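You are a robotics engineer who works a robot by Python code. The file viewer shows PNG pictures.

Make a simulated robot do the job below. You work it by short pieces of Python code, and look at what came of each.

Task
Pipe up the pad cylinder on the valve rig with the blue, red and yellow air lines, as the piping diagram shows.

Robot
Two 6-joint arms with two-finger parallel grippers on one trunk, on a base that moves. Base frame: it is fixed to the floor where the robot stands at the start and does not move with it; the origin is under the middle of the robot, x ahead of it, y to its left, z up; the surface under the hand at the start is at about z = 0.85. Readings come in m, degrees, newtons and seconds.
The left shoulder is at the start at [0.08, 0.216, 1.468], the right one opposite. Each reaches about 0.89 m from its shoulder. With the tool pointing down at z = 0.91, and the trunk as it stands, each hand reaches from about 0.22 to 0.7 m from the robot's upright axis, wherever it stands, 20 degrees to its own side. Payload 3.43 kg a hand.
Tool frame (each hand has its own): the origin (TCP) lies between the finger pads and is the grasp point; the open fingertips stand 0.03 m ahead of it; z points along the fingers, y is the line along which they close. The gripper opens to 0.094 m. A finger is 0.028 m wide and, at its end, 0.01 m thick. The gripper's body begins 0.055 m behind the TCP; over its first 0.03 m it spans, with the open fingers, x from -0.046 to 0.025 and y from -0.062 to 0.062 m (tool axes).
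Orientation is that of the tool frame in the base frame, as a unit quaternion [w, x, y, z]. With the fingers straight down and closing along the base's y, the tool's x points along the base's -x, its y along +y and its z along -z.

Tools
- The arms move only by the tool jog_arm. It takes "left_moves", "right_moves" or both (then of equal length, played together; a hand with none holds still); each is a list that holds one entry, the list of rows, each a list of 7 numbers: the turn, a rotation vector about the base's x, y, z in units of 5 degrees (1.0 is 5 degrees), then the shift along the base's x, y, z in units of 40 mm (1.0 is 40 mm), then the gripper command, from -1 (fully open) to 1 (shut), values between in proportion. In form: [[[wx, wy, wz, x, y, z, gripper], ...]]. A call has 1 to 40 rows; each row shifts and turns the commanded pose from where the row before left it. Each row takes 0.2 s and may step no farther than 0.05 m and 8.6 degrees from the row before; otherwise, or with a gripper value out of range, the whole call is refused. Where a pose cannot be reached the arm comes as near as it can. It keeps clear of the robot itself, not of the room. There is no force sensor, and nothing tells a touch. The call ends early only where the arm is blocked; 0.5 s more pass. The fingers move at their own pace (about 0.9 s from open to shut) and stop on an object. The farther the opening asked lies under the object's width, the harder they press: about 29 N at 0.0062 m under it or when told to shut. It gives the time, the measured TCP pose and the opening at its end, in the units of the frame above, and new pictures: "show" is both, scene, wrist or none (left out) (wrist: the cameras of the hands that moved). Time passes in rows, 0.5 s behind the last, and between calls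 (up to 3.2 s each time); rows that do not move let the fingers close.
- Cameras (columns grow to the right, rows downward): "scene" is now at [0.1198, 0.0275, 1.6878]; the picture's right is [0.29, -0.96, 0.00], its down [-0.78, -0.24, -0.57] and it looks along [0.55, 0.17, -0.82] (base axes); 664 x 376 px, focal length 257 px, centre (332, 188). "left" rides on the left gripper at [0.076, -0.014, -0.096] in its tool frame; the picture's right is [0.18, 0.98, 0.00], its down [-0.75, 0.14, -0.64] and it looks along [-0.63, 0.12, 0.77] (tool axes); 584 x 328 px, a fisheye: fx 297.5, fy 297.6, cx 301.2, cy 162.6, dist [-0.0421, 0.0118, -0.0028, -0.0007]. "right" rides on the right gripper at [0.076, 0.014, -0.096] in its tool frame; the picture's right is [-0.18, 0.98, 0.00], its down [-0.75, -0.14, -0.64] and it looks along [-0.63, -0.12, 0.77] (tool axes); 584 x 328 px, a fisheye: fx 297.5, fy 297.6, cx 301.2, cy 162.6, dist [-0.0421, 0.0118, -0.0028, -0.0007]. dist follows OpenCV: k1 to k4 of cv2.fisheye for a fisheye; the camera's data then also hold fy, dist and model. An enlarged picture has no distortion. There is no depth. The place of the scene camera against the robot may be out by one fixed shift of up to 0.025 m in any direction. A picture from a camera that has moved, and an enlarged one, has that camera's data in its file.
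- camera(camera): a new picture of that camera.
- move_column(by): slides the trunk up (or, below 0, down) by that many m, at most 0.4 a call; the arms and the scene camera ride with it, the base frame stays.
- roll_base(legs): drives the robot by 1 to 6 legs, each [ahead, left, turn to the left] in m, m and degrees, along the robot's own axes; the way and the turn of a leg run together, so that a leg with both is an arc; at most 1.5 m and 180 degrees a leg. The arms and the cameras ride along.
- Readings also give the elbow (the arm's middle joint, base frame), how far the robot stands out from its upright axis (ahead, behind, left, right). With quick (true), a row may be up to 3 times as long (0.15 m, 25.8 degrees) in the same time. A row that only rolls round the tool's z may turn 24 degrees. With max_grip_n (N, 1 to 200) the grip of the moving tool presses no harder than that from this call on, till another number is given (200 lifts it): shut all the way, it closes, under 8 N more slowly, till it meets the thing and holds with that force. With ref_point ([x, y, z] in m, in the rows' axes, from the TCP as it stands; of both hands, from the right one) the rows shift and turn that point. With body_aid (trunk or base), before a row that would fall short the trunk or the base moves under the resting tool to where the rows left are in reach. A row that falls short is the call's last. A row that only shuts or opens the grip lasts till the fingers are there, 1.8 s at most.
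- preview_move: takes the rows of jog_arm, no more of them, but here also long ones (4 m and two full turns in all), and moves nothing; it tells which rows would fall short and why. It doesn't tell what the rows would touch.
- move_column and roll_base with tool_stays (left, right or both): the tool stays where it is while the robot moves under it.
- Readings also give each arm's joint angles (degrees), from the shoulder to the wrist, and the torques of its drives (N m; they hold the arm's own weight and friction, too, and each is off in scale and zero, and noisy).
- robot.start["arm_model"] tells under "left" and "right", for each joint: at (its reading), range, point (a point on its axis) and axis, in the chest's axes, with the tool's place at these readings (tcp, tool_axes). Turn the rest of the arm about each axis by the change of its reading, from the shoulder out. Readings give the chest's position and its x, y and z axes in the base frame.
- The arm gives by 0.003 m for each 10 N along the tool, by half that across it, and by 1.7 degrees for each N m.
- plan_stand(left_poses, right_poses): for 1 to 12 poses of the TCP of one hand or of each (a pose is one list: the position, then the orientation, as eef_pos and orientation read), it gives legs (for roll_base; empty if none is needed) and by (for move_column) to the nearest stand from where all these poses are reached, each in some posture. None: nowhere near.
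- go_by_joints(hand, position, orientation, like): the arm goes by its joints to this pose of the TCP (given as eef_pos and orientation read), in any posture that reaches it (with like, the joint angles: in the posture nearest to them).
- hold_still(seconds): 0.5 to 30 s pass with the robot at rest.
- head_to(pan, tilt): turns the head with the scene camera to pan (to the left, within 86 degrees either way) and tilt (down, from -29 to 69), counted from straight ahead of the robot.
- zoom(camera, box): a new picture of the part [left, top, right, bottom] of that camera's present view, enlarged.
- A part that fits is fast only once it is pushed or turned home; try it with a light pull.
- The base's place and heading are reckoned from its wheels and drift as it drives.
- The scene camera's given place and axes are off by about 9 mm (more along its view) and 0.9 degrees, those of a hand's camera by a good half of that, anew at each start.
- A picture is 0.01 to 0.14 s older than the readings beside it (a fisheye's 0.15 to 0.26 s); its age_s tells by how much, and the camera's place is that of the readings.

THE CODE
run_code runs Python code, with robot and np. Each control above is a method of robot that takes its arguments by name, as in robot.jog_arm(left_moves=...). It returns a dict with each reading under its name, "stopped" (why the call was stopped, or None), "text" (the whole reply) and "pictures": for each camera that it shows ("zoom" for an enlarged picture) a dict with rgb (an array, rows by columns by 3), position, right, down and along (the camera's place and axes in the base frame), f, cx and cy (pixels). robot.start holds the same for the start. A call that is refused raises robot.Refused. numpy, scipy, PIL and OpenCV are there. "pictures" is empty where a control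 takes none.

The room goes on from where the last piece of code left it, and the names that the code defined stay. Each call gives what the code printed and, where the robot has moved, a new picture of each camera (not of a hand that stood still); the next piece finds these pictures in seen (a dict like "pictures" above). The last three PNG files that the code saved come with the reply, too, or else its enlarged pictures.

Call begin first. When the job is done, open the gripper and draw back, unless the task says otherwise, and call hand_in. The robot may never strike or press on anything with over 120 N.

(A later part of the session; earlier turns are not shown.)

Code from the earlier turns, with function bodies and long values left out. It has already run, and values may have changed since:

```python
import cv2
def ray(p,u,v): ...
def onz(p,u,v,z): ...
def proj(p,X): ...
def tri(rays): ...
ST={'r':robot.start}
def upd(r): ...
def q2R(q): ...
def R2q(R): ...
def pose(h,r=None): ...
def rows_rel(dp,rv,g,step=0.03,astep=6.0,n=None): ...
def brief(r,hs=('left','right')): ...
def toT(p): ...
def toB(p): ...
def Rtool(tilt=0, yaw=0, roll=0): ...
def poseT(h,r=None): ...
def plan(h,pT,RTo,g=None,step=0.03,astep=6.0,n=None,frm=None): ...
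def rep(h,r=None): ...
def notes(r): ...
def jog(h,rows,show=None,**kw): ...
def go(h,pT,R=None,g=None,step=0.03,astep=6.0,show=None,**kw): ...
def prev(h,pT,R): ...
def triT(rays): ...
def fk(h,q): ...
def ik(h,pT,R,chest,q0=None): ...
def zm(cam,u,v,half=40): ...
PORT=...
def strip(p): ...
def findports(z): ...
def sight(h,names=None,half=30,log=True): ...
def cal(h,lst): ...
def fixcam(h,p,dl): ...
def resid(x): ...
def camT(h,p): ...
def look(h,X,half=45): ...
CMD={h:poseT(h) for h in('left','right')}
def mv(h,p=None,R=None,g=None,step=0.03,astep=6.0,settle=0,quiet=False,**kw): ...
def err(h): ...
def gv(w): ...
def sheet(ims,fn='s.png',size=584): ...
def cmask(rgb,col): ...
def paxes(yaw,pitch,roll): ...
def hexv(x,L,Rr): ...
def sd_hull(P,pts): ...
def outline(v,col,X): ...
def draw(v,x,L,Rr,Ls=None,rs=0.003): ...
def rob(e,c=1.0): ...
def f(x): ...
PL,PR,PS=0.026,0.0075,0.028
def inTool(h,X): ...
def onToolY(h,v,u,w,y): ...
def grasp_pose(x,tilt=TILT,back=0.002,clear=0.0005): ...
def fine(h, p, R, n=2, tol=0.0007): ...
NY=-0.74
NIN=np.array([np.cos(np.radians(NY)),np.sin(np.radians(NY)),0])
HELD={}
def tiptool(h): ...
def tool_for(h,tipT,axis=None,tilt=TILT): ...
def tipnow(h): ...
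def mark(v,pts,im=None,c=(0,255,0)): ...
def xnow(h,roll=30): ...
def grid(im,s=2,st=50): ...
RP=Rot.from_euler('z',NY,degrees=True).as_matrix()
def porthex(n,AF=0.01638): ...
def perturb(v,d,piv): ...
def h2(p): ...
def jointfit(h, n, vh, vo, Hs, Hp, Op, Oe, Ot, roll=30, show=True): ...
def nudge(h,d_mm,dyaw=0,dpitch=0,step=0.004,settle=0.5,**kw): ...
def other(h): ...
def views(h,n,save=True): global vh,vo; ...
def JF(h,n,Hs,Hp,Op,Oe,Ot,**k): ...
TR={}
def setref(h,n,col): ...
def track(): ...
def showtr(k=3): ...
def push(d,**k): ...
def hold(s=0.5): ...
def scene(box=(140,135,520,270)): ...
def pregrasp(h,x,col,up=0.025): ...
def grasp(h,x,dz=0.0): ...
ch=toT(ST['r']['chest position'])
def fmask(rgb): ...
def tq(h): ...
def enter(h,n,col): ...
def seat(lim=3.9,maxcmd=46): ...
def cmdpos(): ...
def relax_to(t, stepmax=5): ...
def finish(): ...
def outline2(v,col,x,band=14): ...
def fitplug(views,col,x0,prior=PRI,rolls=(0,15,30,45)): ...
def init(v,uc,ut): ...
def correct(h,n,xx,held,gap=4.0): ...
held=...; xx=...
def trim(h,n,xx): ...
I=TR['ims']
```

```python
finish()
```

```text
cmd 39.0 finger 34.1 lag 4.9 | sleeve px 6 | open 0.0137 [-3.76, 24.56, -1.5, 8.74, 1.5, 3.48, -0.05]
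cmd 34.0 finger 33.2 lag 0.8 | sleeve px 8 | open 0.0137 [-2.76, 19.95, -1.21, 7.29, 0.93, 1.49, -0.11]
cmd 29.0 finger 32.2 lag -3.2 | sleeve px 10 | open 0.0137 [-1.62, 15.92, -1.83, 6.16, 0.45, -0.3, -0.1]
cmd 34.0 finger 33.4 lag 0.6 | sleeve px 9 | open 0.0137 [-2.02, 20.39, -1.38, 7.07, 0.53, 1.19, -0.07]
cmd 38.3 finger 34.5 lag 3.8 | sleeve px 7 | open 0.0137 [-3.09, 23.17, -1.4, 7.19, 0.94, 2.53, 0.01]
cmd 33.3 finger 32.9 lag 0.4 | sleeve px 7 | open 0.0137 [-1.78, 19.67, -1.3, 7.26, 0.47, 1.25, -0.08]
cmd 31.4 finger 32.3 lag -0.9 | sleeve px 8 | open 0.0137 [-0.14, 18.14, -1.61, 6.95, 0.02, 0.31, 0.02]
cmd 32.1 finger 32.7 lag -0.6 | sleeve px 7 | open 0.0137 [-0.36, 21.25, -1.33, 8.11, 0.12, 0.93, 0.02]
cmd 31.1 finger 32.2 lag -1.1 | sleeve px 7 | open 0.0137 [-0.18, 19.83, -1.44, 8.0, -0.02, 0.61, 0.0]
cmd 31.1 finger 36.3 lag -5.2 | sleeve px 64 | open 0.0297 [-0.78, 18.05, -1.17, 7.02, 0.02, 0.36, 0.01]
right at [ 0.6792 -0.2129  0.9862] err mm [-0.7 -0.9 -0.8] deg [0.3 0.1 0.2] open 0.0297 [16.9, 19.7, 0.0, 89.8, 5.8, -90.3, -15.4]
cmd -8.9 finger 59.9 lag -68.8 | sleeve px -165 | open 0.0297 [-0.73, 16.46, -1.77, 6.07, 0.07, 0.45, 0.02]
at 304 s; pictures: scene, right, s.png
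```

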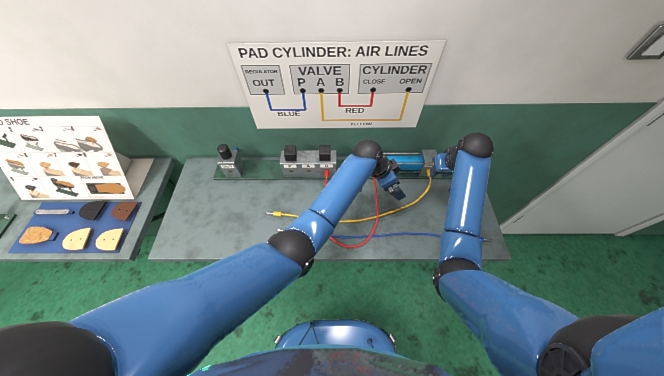

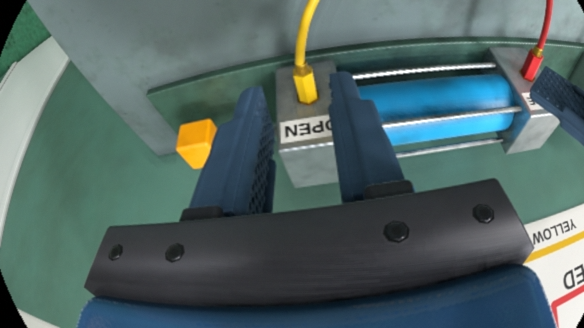

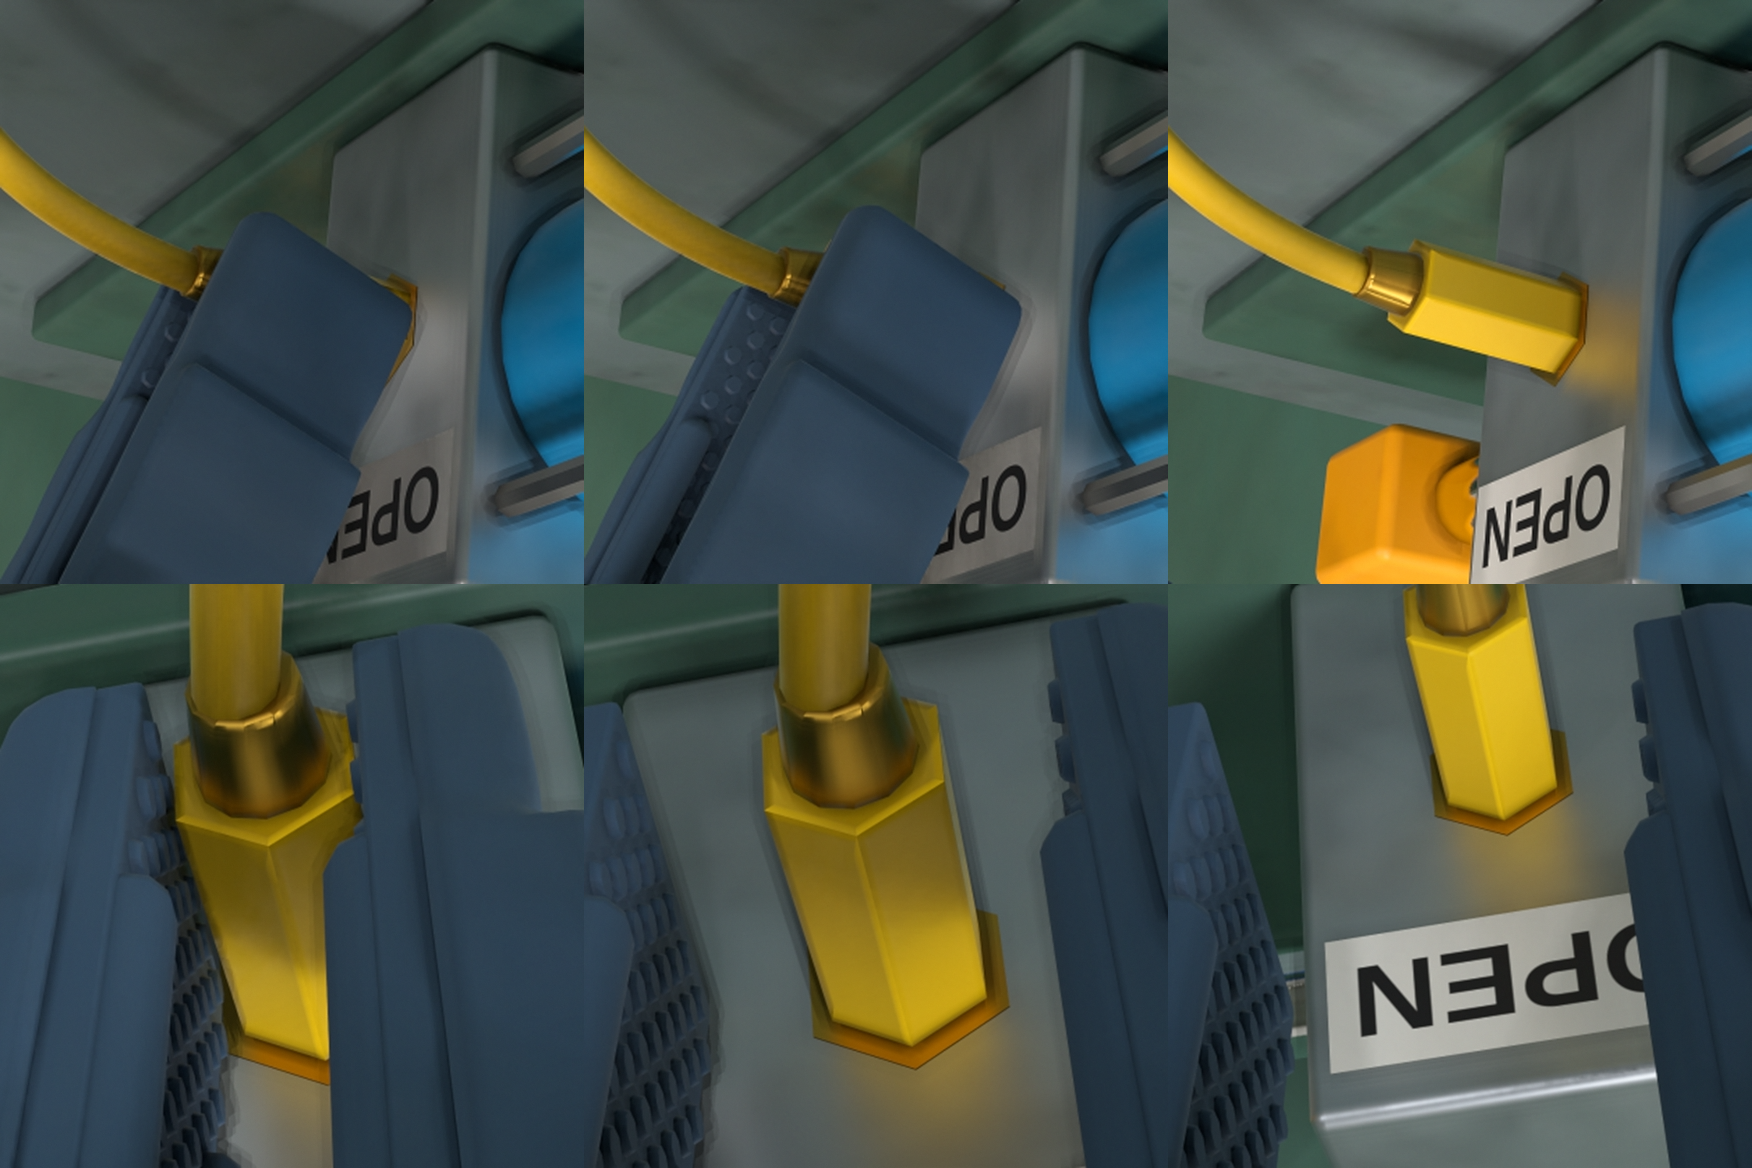

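```python
mv('right',[0.61,-0.20,1.01],Rtool(25,0),quiet=True)
mv('left',[0.61,0.05,1.01],Rtool(28,-45),g=gv(0.032),quiet=True)
S=camT('scene',robot.camera(camera='scene')['pictures']['scene'])
X=onz(S,276,213,0.857);print(X)
mv('left',[0.58,0.22,1.0],Rtool(22,0),quiet=True)
mv('left',X+[-0.045,-0.025,0.113],Rtool(18,35),settle=0.5)
V=[look('left',X,60)]
sheet([mark(v,[X]) for v in V])
```

```text
[0.5977 0.3322 0.857 ]
left at [0.5516 0.3058 0.9704] err mm [-1.1 -1.4  0.4] deg [-0.2 -0.1 -0.3] open 0.0322 [-14.1, 0.9, 0.0, 112.2, -13.7, -100.5, 44.8]
at 311 s; pictures: scene, right, left, s.png
```

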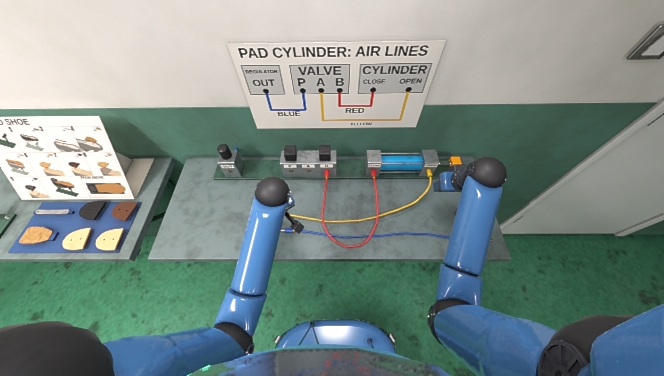

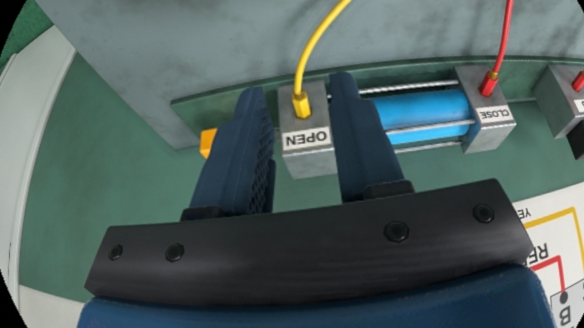

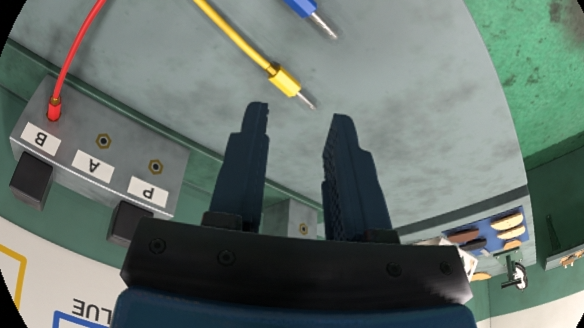

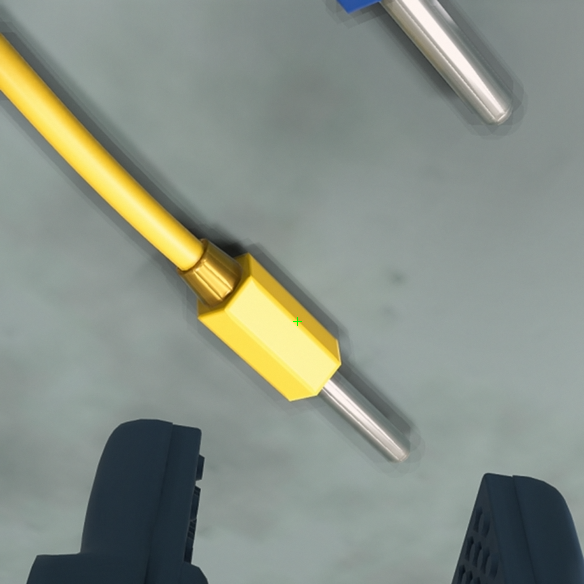

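```python
def cmask(rgb,col):
    hsv=cv2.cvtColor(cv2.GaussianBlur(rgb,(0,0),0.8),cv2.COLOR_RGB2HSV).astype(int);H,S,Vv=hsv[...,0],hsv[...,1],hsv[...,2]
    if col=='red': m=((H<8)|(H>170))&(S>120)&(Vv>45)
    if col=='yellow': m=(H>18)&(H<33)&(S>80)&(Vv>70)
    if col=='blue': m=(H>105)&(H<122)&(S>125)&(Vv>55)
    return m
x1=fitplug([V[0]],'yellow',init(V[0],(270,328),(398,452)))
v,x2=pregrasp('left',x1,'yellow')
sheet([draw(V[0],x1,PL,PR,PS),draw(v,x2,PL,PR,PS)])
```

```text
plug [ 0.603   0.3303  0.8572 83.5286  0.0203 24.3509] cost 9.1 [139]
left at [0.6023 0.3144 0.9097] err mm [ 0.9 -1.7  1.2] deg [ 0.1 -0.2 -0.1] open 0.0322 [-14.4, 14.4, 0.0, 83.5, -20.4, -99.8, 94.5]
plug [ 0.6025  0.3324  0.8575 83.1796  0.0655 15.0936] cost 10.9 [235]
at 314 s; pictures: scene, left, s.png
```

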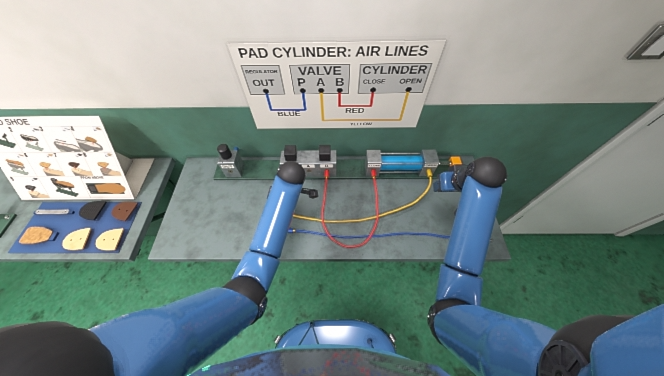

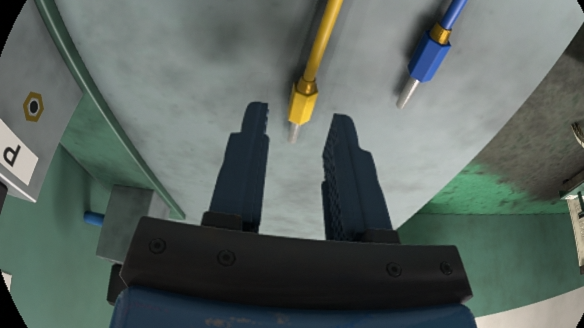

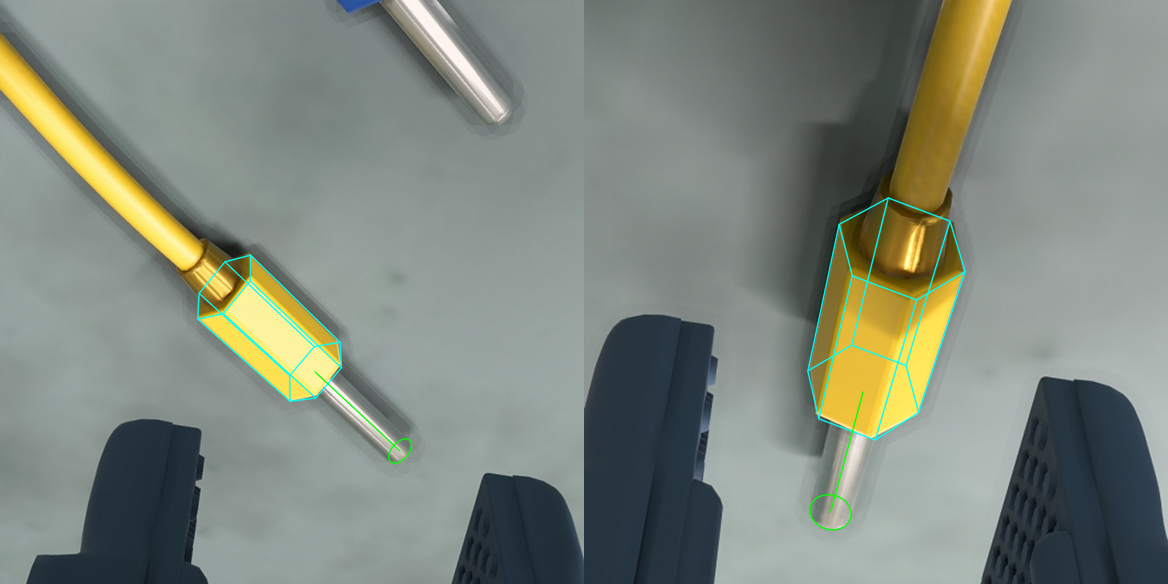

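```python
CMD['left']=(CMD['left'][0]+np.array([0,-1.0,0.4])/1000,CMD['left'][1])
xm=(x1+x2)/2;xm[2]=0.857
grasp('left',xm)
```

```text
left at [0.6013 0.3179 0.8844] err mm [0.2 0.7 1.4] deg [ 0.1 -0.2  0.1] open 0.0322 [-14.1, 14.3, 0.0, 78.8, -20.1, -95.2, 95.9]
[-0.08, 17.24, 0.65, 7.79, -0.43, -0.09, -0.09]
left at [0.6014 0.3177 0.8844] err mm [0.3 0.5 1.4] deg [ 0.  -0.1  0.1] open 0.0136 [-14.1, 14.4, 0.0, 78.7, -20.1, -95.2, 95.9]
left at [0.6015 0.3171 0.9129] err mm [ 0.5 -0.  -0.1] deg [ 0.  -0.1  0.1] open 0.0136 [-14.1, 14.2, 0.0, 84.3, -20.4, -100.4, 94.1]
[-0.07, 17.17, 0.62, 7.87, -0.43, -0.14, -0.09]
(array([-0.0045,  0.    ,  0.0293]), array([-0.9397, -0.    ,  0.342 ]))
at 319 s; pictures: scene, left, s.png
```

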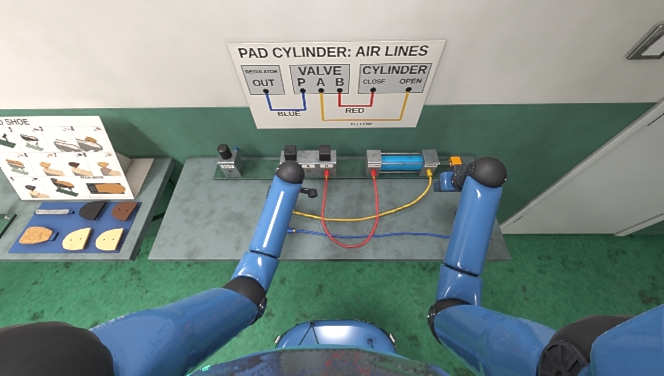

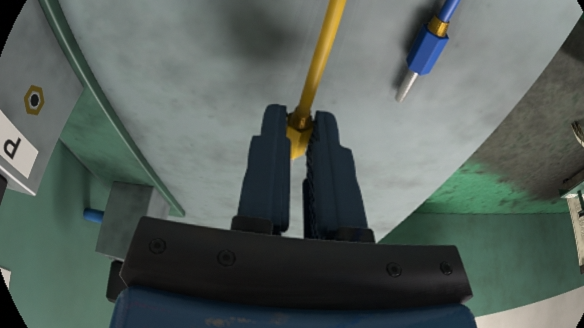

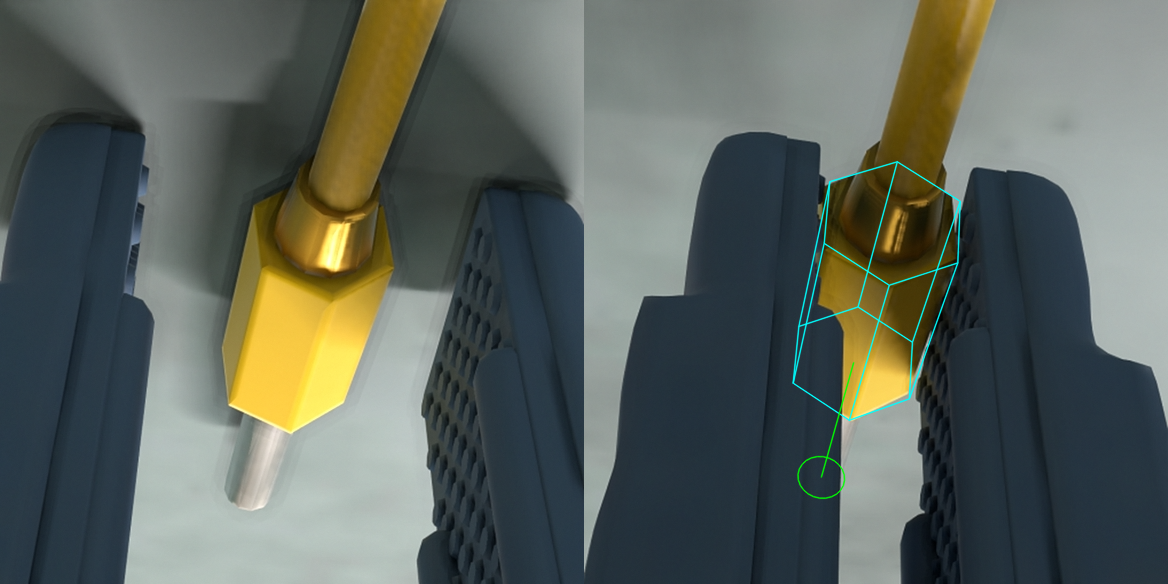

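```python
p,R=tool_for('left',PORT['A']-0.025*NIN)
mv('left',[0.635,0.275,0.928],Rtool(20,45),step=0.012,astep=5,quiet=True)
mv('left',p+[-0.012,0.004,0.002],R,step=0.012,astep=5,quiet=True)
mv('left',p,R,step=0.008,settle=0.5);print(ST['r']['left_joint torques'])
print(ik('right',np.array([0.66,0.065,0.968]),Rtool(30,72),ch))
mv('right',[0.61,-0.08,1.01],Rtool(28,40),g=-1.0,quiet=True)
mv('right',[0.66,0.065,0.968],Rtool(30,72),settle=0.5)
vo=look('right',PORT['A']-0.02*NIN,45)
sheet([mark(vo,[PORT['A']],draw(vo,xnow('left'),PL,PR,PS))],size=800)
```

```text
left at [0.6747 0.2231 0.9255] err mm [0.2 0.1 0.3] deg [-0.1 -0.1 -0.1] open 0.0136 [-16.4, 17.1, 0.0, 82.5, -5.3, -80.0, 15.6]
[-0.14, 18.49, 0.63, 8.52, -0.2, 0.14, -0.09]
(array([ -5.,  19.,  85.,  27., -91., -63.]), 0.0)
right at [0.661  0.0661 0.9711] err mm [1.  1.1 3.1] deg [0.1 0.  0.2] open 0.0943 [-5.4, 19.1, 0.0, 84.9, 27.4, -91.0, -63.0]
at 329 s; pictures: scene, right, left, s.png
```

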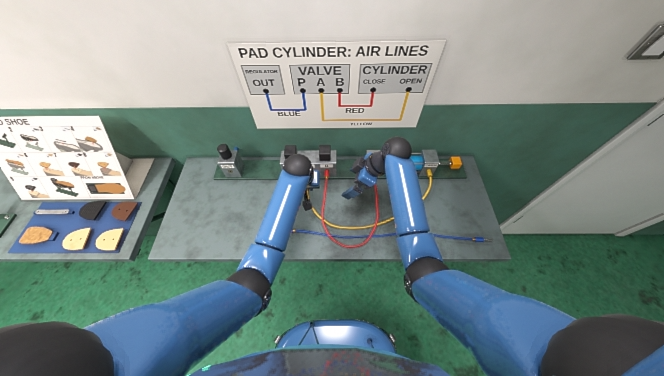

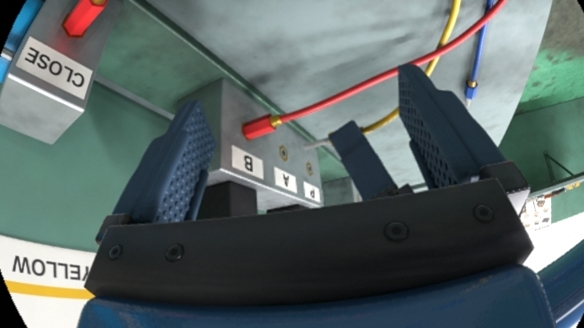

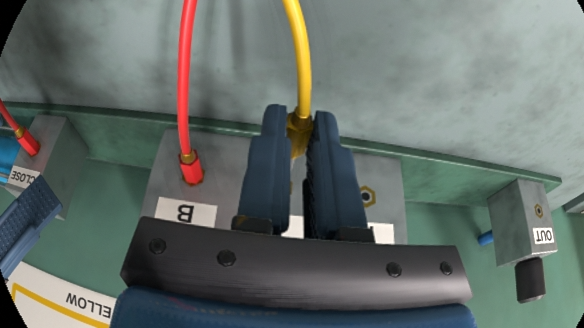

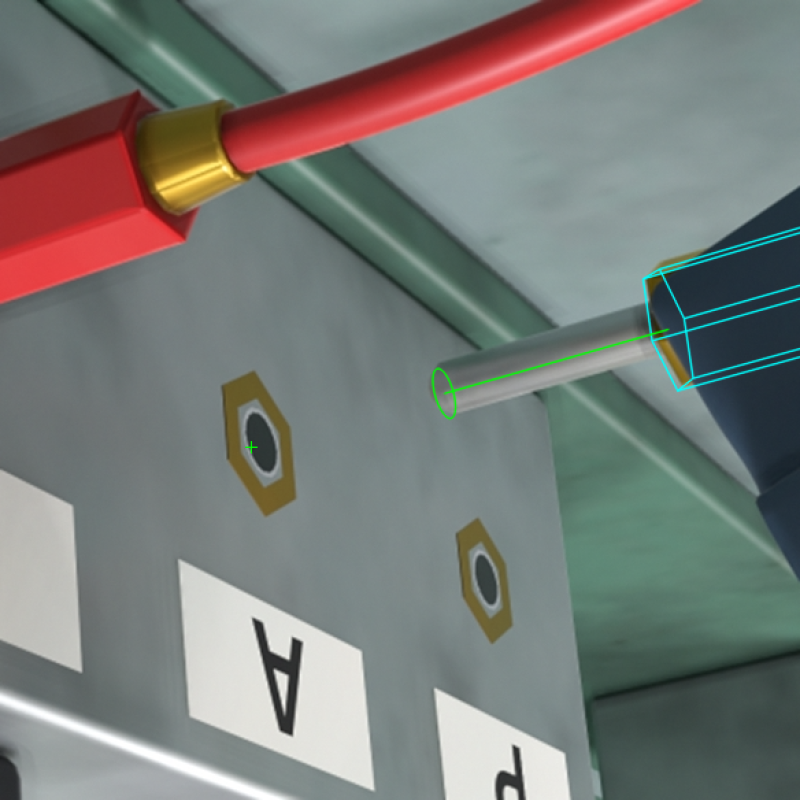

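```python
nudge('left',[16,0,0],step=0.006)
views('left','A')
```

```text
left at [0.6901 0.2242 0.9259] err mm [-0.4  1.4  0.7] deg [-0.  -0.2  0. ] open 0.0136 [-15.8, 19.7, 0.0, 78.6, -5.2, -78.8, 15.1]
at 331 s; pictures: scene, left, a.png, b.png
```

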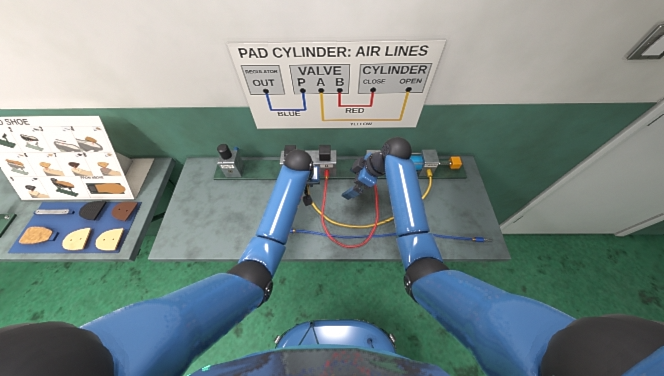

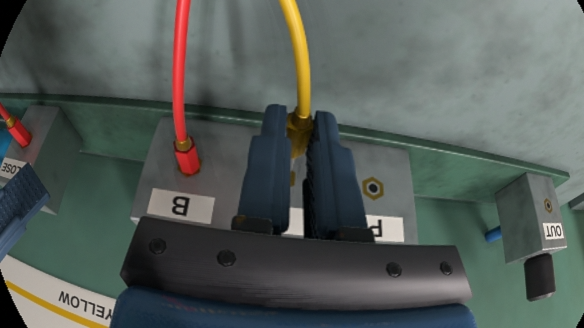

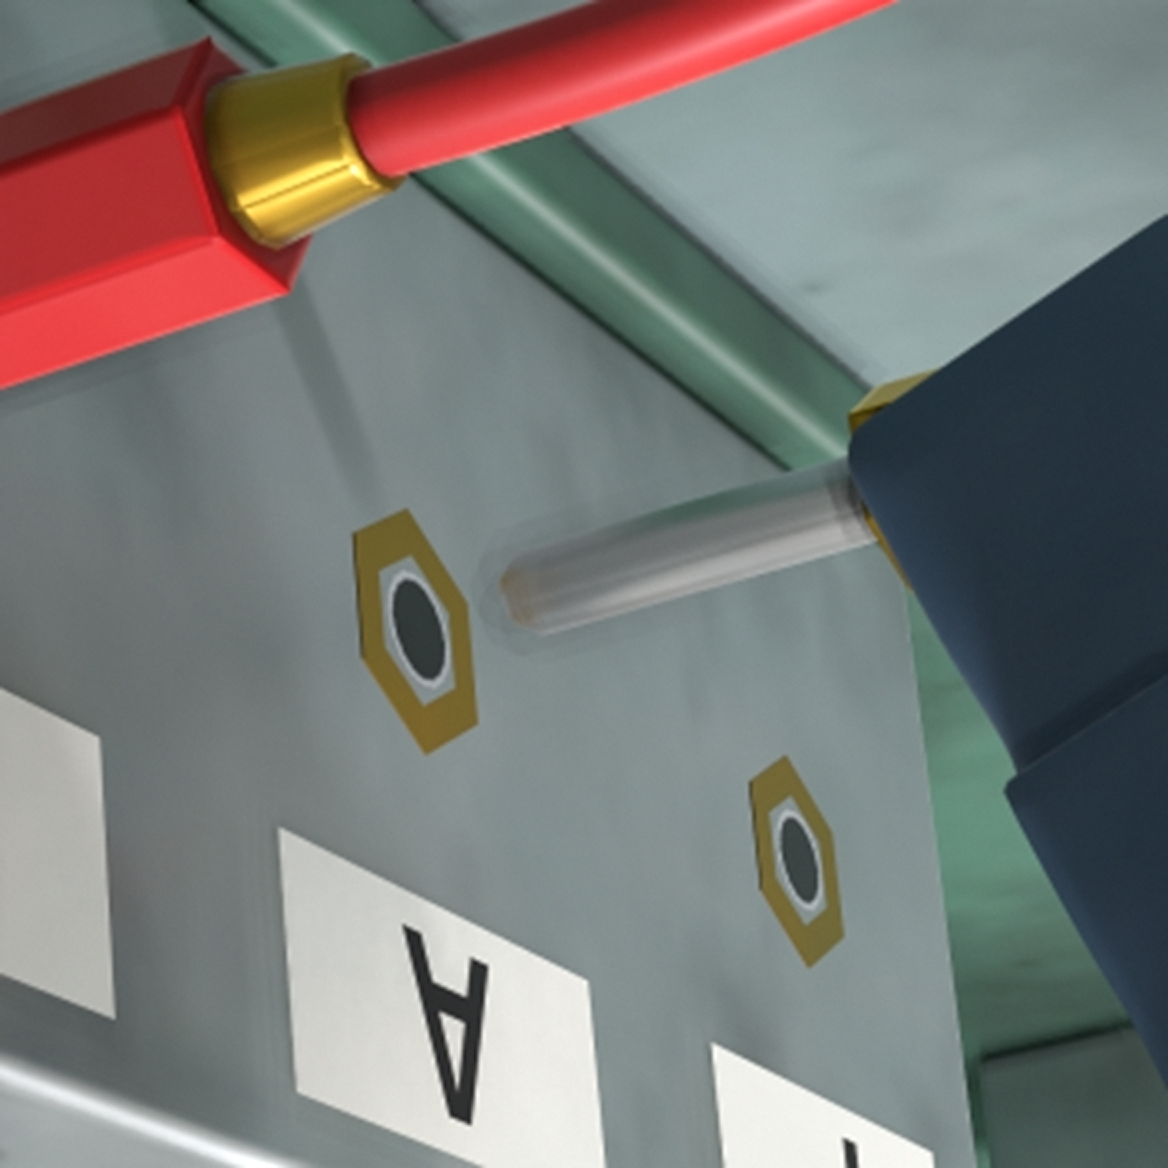

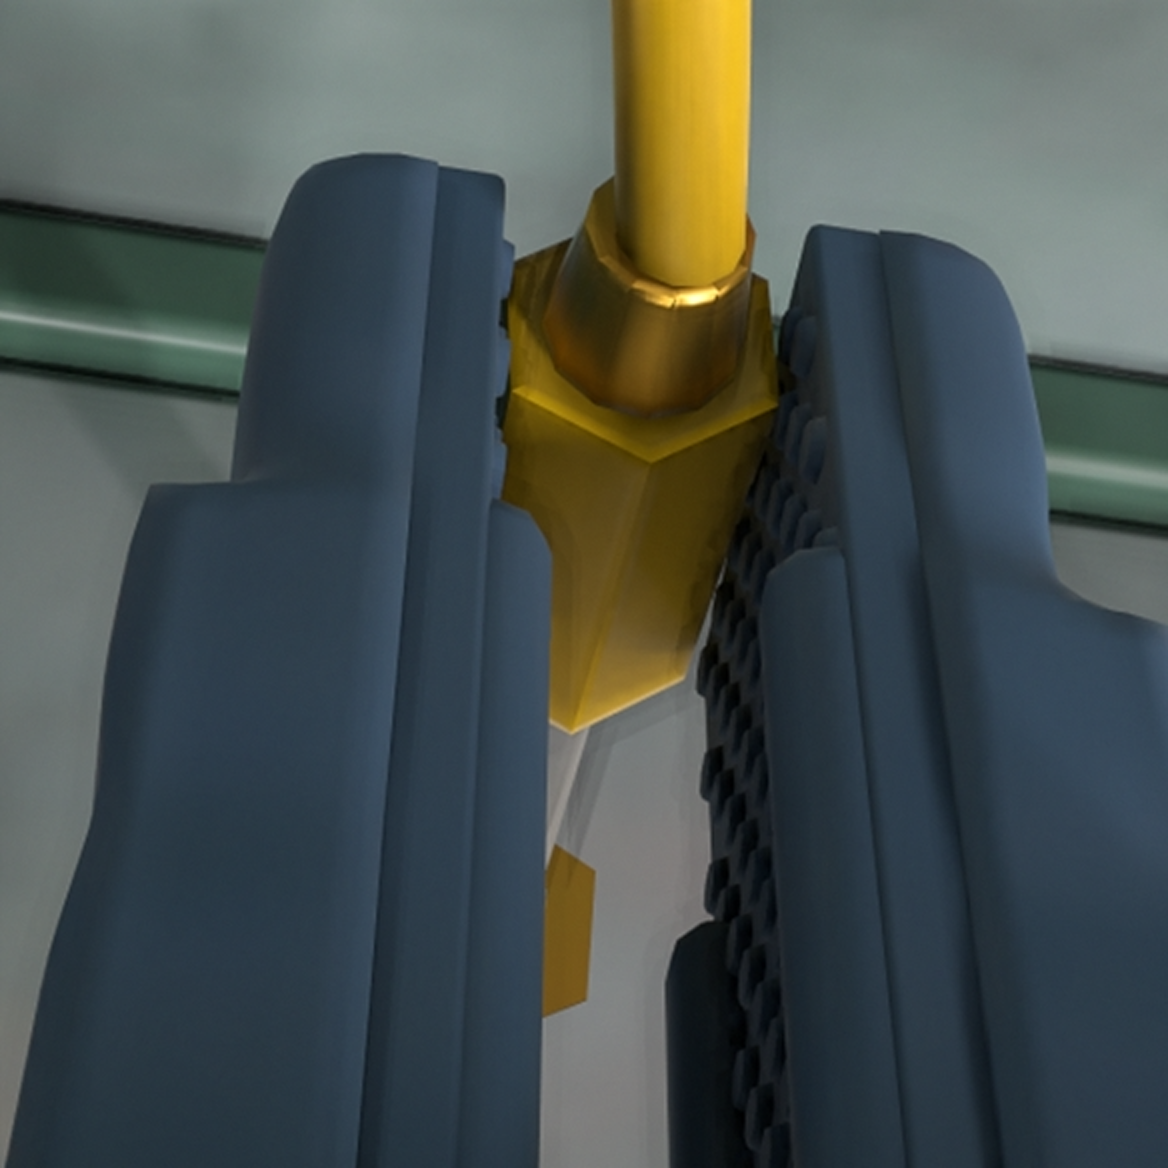

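```python
xx,held=JF('left','A',{1:(651,462),0:(777,405),5:(767,279),2:(517,388),7:(572,733),6:(683,678)},{5:(595,870),0:(587,999)},(419,630),[(846,457),(530,549),(870,543),(550,634)],(530,593),roll=26,show=False)
correct('left','A',xx,held)
views('left','A')
```

```text
cost 2.6 tip-port mm [-8.67  0.84 -0.71] yaw,pitch,roll [ 0.1   0.29 23.89] dims [25.7587  7.3656  3.0444]
 holder corr [ 0.0006  0.0002 -0.      0.014  -0.0144 -0.0105] obs corr [ 0.0005 -0.0002 -0.     -0.0141 -0.0413 -0.0489]
 held (array([-0.004 , -0.0009,  0.0309]), array([-0.9404,  0.0015,  0.34  ]))
left at [0.6965 0.2228 0.9254] err mm [ 1.3  0.7 -0.7] deg [0.  0.1 0.1] open 0.0136 [-15.7, 21.0, 0.0, 77.1, -5.0, -79.1, 15.0]
at 332 s; pictures: scene, left, a.png, b.png
```

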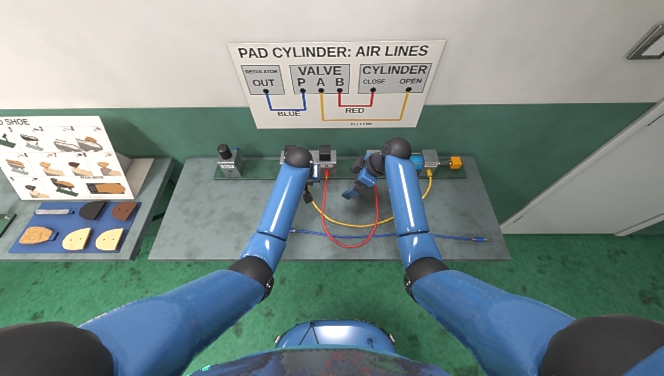

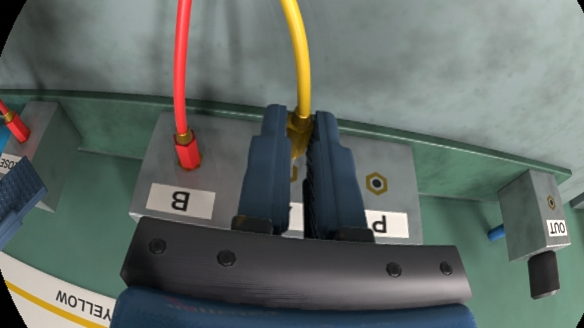

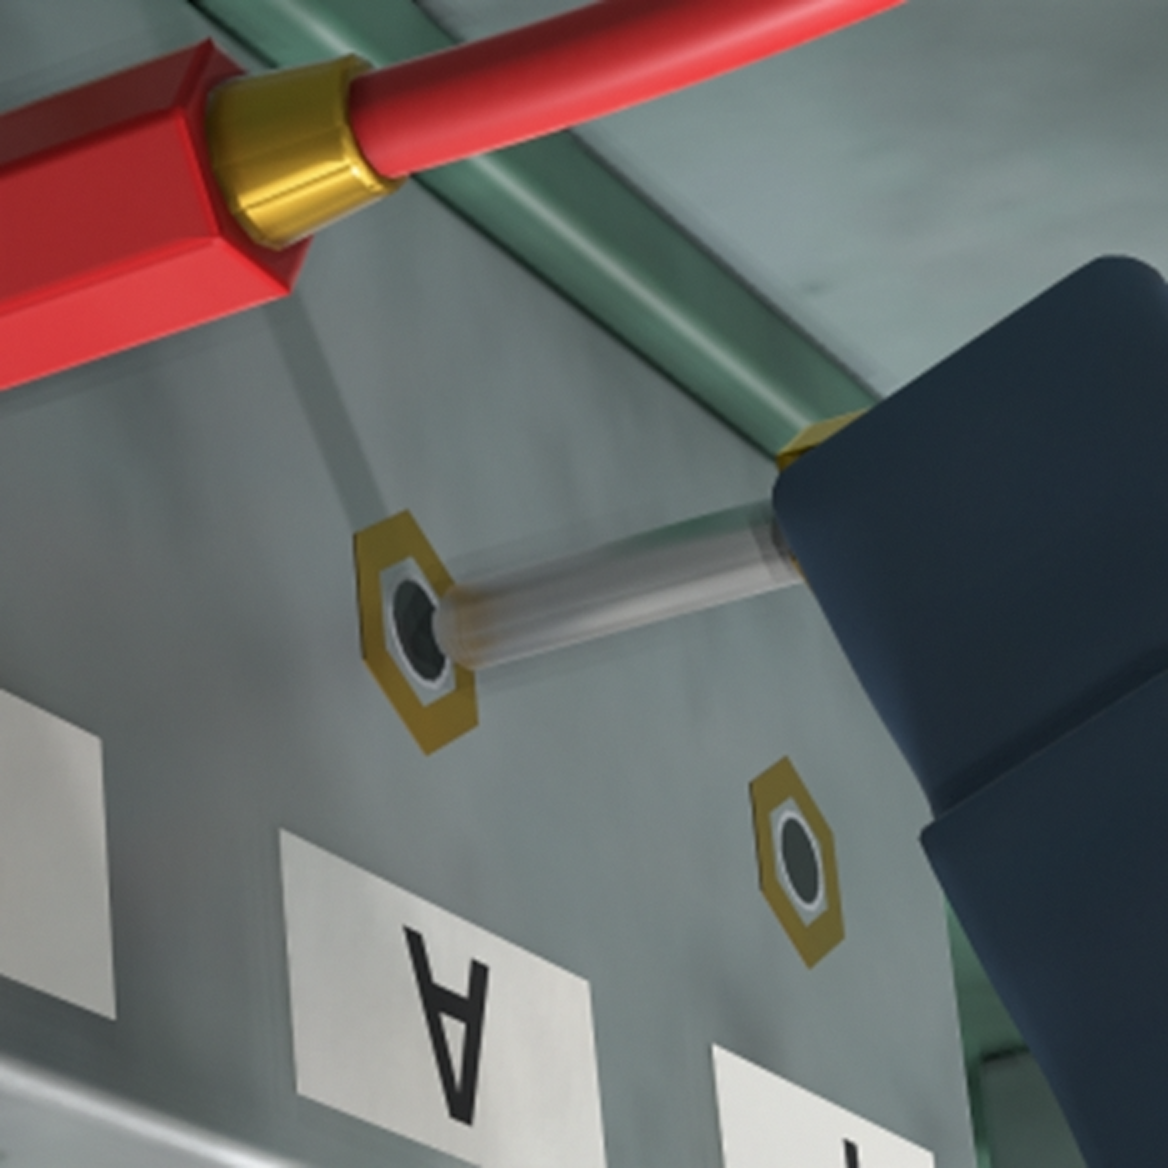

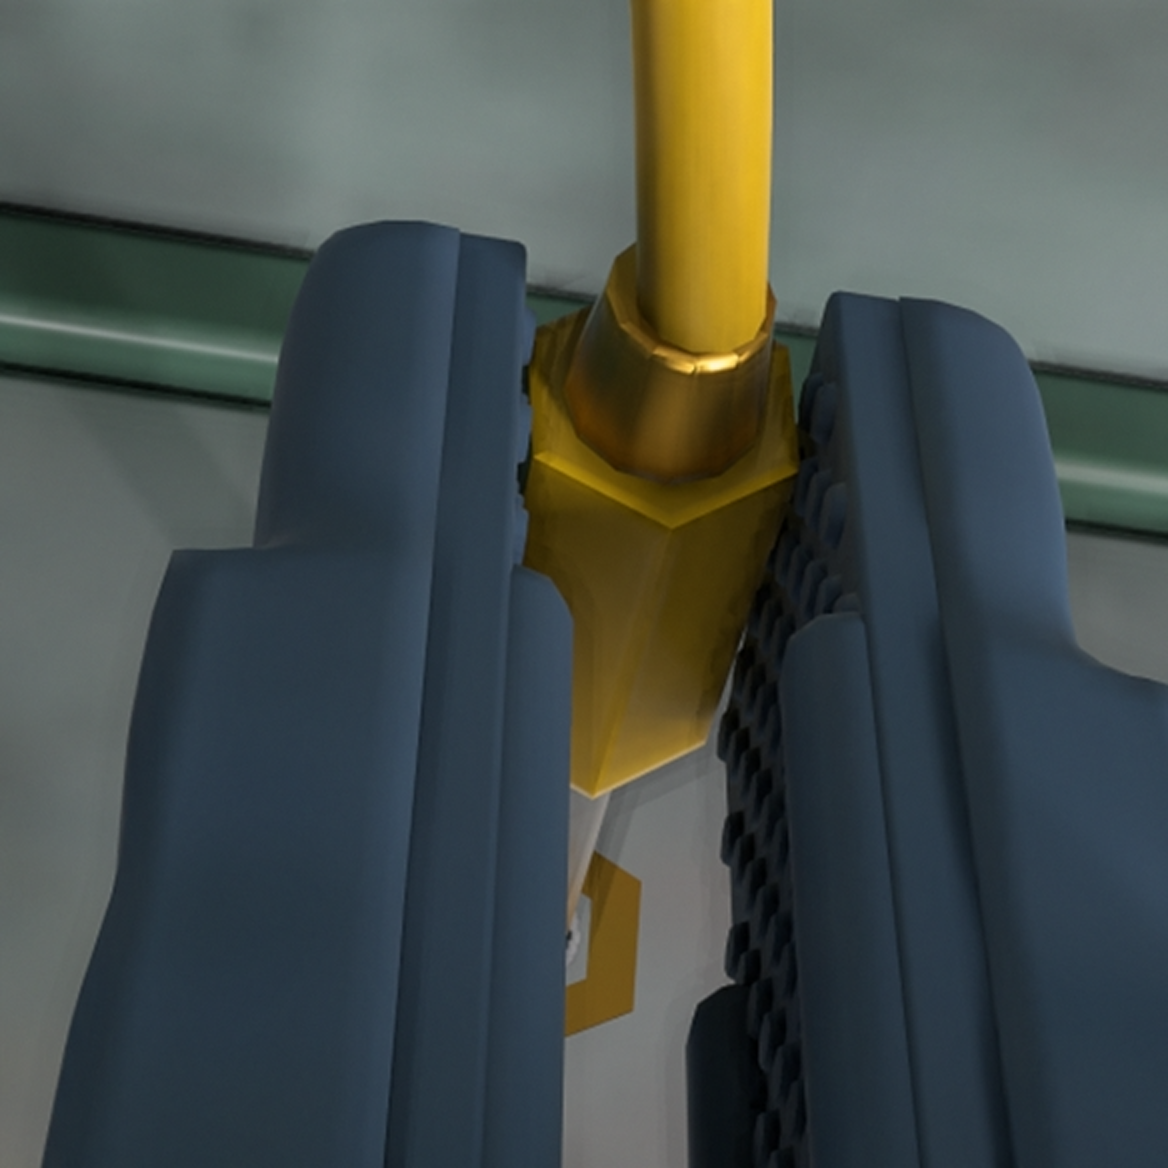

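```python
xx,held=JF('left','A',{1:(672,528),0:(798,471),5:(788,347),2:(538,455),7:(593,799),6:(704,744)},{5:(641,881),0:(633,1011)},(420,631),[(770,502),(460,586),(802,581),(478,669)],(464,628),roll=24,show=False)
trim('left','A',xx)
ok=enter('left','A','yellow');a=TR['ims'][-1]
if ok: seat(lim=3.3)
TR['ims']=[a]+TR['ims'][-2:];showtr()
```

```text
cost 3.4 tip-port mm [-3.57  0.08  0.74] yaw,pitch,roll [ 0.17 -0.34 23.96] dims [25.8249  7.3663  2.9432]
 holder corr [ 0.0009  0.0001 -0.0006 -0.0004  0.0326 -0.0381] obs corr [ 0.0005 -0.0004 -0.0001 -0.0329 -0.1221 -0.0204]
 held (array([-0.0038, -0.0002,  0.0275]), array([-0.9397,  0.0032,  0.3419]))
cmd 0.0 finger 0.0 lag 0.0 | sleeve px 0 | open 0.0136 [0.03, 19.96, 0.63, 8.61, -0.19, 0.13, -0.1]
cmd 2.5 finger 2.1 lag 0.4 | sleeve px 0 | open 0.0136 [-0.12, 19.71, 0.57, 8.74, -0.24, 0.14, -0.11]
cmd 5.0 finger 4.9 lag 0.1 | sleeve px 0 | open 0.0136 [-0.33, 20.21, 0.61, 8.55, -0.13, 0.23, -0.11]
cmd 7.5 finger 7.4 lag 0.1 | sleeve px 0 | open 0.0136 [-0.41, 19.94, 0.62, 8.2, -0.06, 0.17, -0.13]
cmd 10.0 finger 9.8 lag 0.2 | sleeve px 0 | open 0.0136 [-0.07, 20.67, 0.7, 8.1, -0.17, 0.16, -0.12]
cmd 14.0 finger 13.5 lag 0.5 | sleeve px 105 | open 0.0136 [0.07, 22.54, 0.63, 8.95, -0.26, 0.54, -0.1]
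cmd 18.0 finger 16.8 lag 1.2 | sleeve px 2 | open 0.0136 [0.07, 22.62, 0.68, 9.08, -0.29, 0.53, -0.11]
cmd 22.0 finger 21.0 lag 1.0 | sleeve px 1 | open 0.0136 [0.25, 24.02, 0.72, 9.12, -0.32, 0.87, -0.1]
cmd 26.0 finger 22.9 lag 3.1 | sleeve px 69 | open 0.0136 [0.46, 26.5, 0.68, 10.14, -0.46, 1.43, -0.1]
cmd 30.0 finger 27.0 lag 3.0 | sleeve px 1 | open 0.0136 [0.27, 27.09, 0.7, 9.77, -0.33, 1.4, -0.13]
cmd 32.0 finger 29.1 lag 2.9 | sleeve px 42 | open 0.0136 [-0.21, 26.33, 0.59, 10.23, -0.25, 1.44, -0.14]
cmd 34.0 finger 30.5 lag 3.5 | sleeve px 35 | open 0.0136 [0.35, 27.69, 0.62, 10.01, -0.38, 1.57, -0.12]
cmd 36.0 finger 32.7 lag 3.3 | sleeve px 2 | open 0.0136 [0.56, 28.05, 0.67, 10.32, -0.45, 1.6, -0.12]
cmd 38.0 finger 34.0 lag 4.0 | sleeve px 0 | open 0.0136 [0.8, 29.68, 0.63, 10.5, -0.53, 1.92, -0.12]
cmd 40.0 finger 34.4 lag 5.6 | sleeve px 0 | open 0.0136 [1.14, 32.13, 0.69, 11.34, -0.67, 2.5, -0.1]
cmd 42.0 finger 34.8 lag 7.2 | sleeve px 1 | open 0.0136 [0.71, 33.39, 0.65, 11.69, -0.52, 2.91, -0.1]
cmd 44.0 finger 35.2 lag 8.8 | sleeve px 4 | open 0.0136 [1.17, 36.12, 0.6, 12.5, -0.58, 3.63, -0.13]
at 351 s; pictures: scene, right, left, s.png
```

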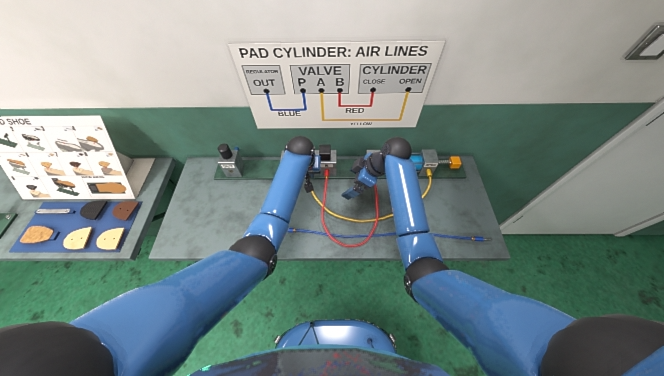

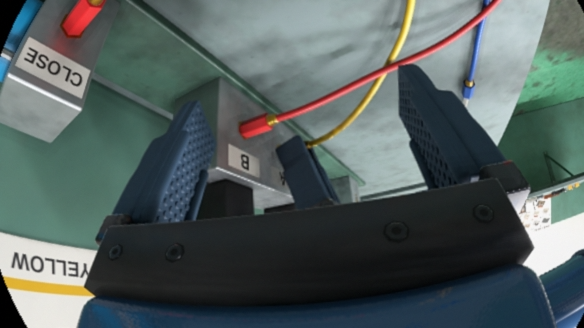

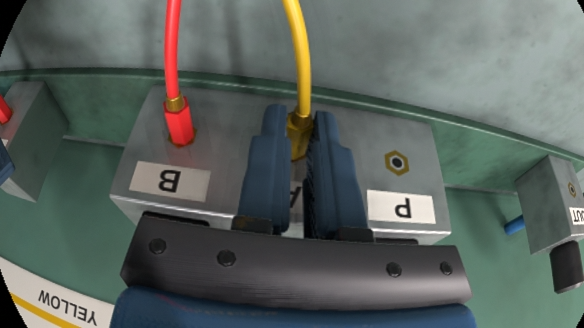

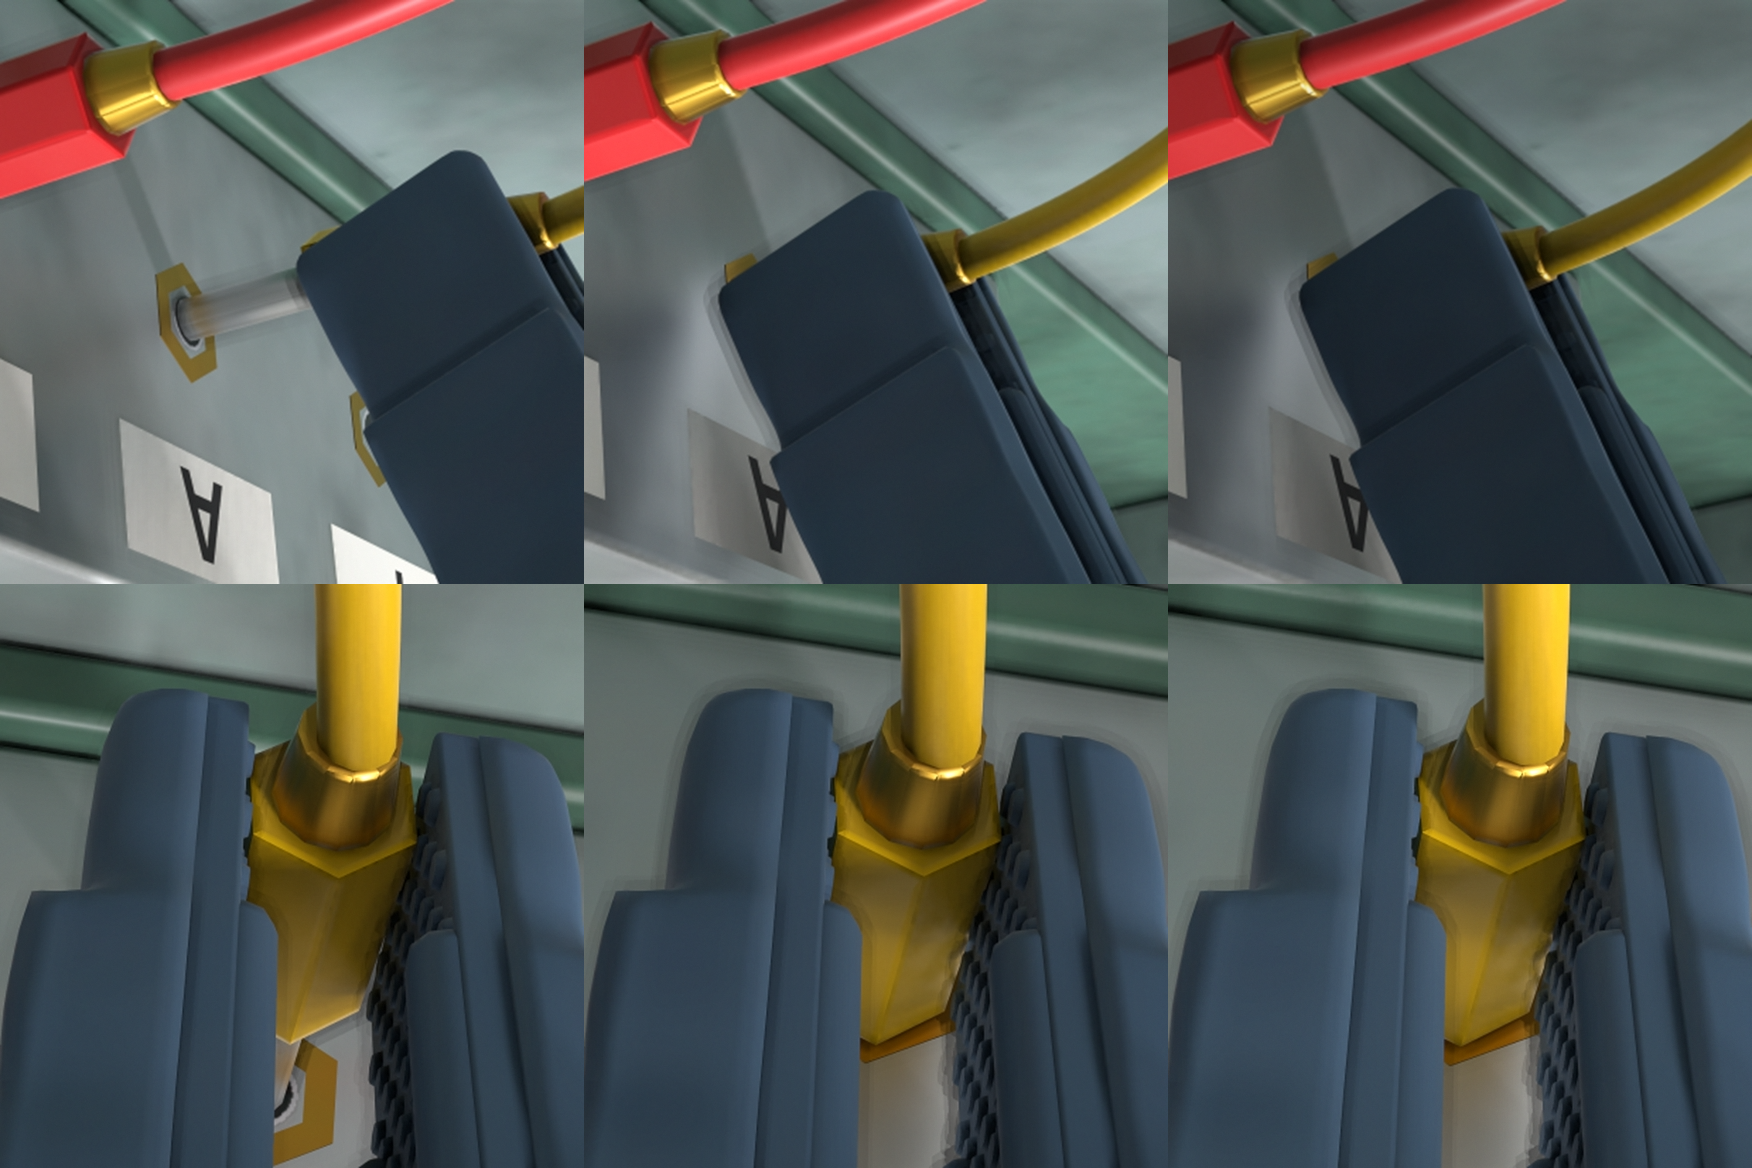

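```python
finish()
```

```text
cmd 39.0 finger 34.1 lag 4.9 | sleeve px 4 | open 0.0135 [0.03, 30.51, 0.69, 11.51, -0.36, 2.41, -0.1]
cmd 34.0 finger 32.4 lag 1.6 | sleeve px 4 | open 0.0135 [-0.67, 25.07, 0.64, 10.03, -0.05, 0.77, -0.11]
cmd 30.0 finger 31.4 lag -1.4 | sleeve px 5 | open 0.0135 [-0.67, 19.31, 0.66, 8.44, 0.01, -0.47, -0.1]
cmd 35.0 finger 32.9 lag 2.1 | sleeve px 4 | open 0.0135 [0.24, 26.52, 0.65, 9.96, -0.36, 0.97, -0.09]
cmd 39.1 finger 34.0 lag 5.1 | sleeve px 4 | open 0.0135 [0.83, 29.56, 0.68, 10.76, -0.55, 2.01, -0.11]
cmd 40.2 finger 34.3 lag 5.9 | sleeve px 4 | open 0.0135 [0.4, 31.45, 0.6, 10.88, -0.41, 2.35, -0.09]
cmd 35.2 finger 32.8 lag 2.4 | sleeve px 4 | open 0.0135 [0.17, 26.31, 0.65, 9.96, -0.39, 1.1, -0.09]
cmd 32.9 finger 32.4 lag 0.6 | sleeve px 4 | open 0.0135 [-0.27, 23.04, 0.68, 9.28, -0.32, 0.34, -0.1]
cmd 32.9 finger 36.9 lag -3.9 | sleeve px 66 | open 0.0300 [-0.13, 22.12, 0.7, 8.54, -0.18, 0.13, -0.09]
left at [0.69   0.2226 0.9863] err mm [1.8 1.1 0.9] deg [-0.1  0.1 -0.2] open 0.03 [-16.0, 21.1, 0.0, 87.5, -4.9, -89.6, 14.2]
cmd -7.1 finger -17.9 lag 10.8 | sleeve px -170 | open 0.0300 [-0.15, 20.51, 0.62, 8.09, -0.19, 0.16, -0.09]
at 365 s; pictures: scene, right, left, s.png
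```

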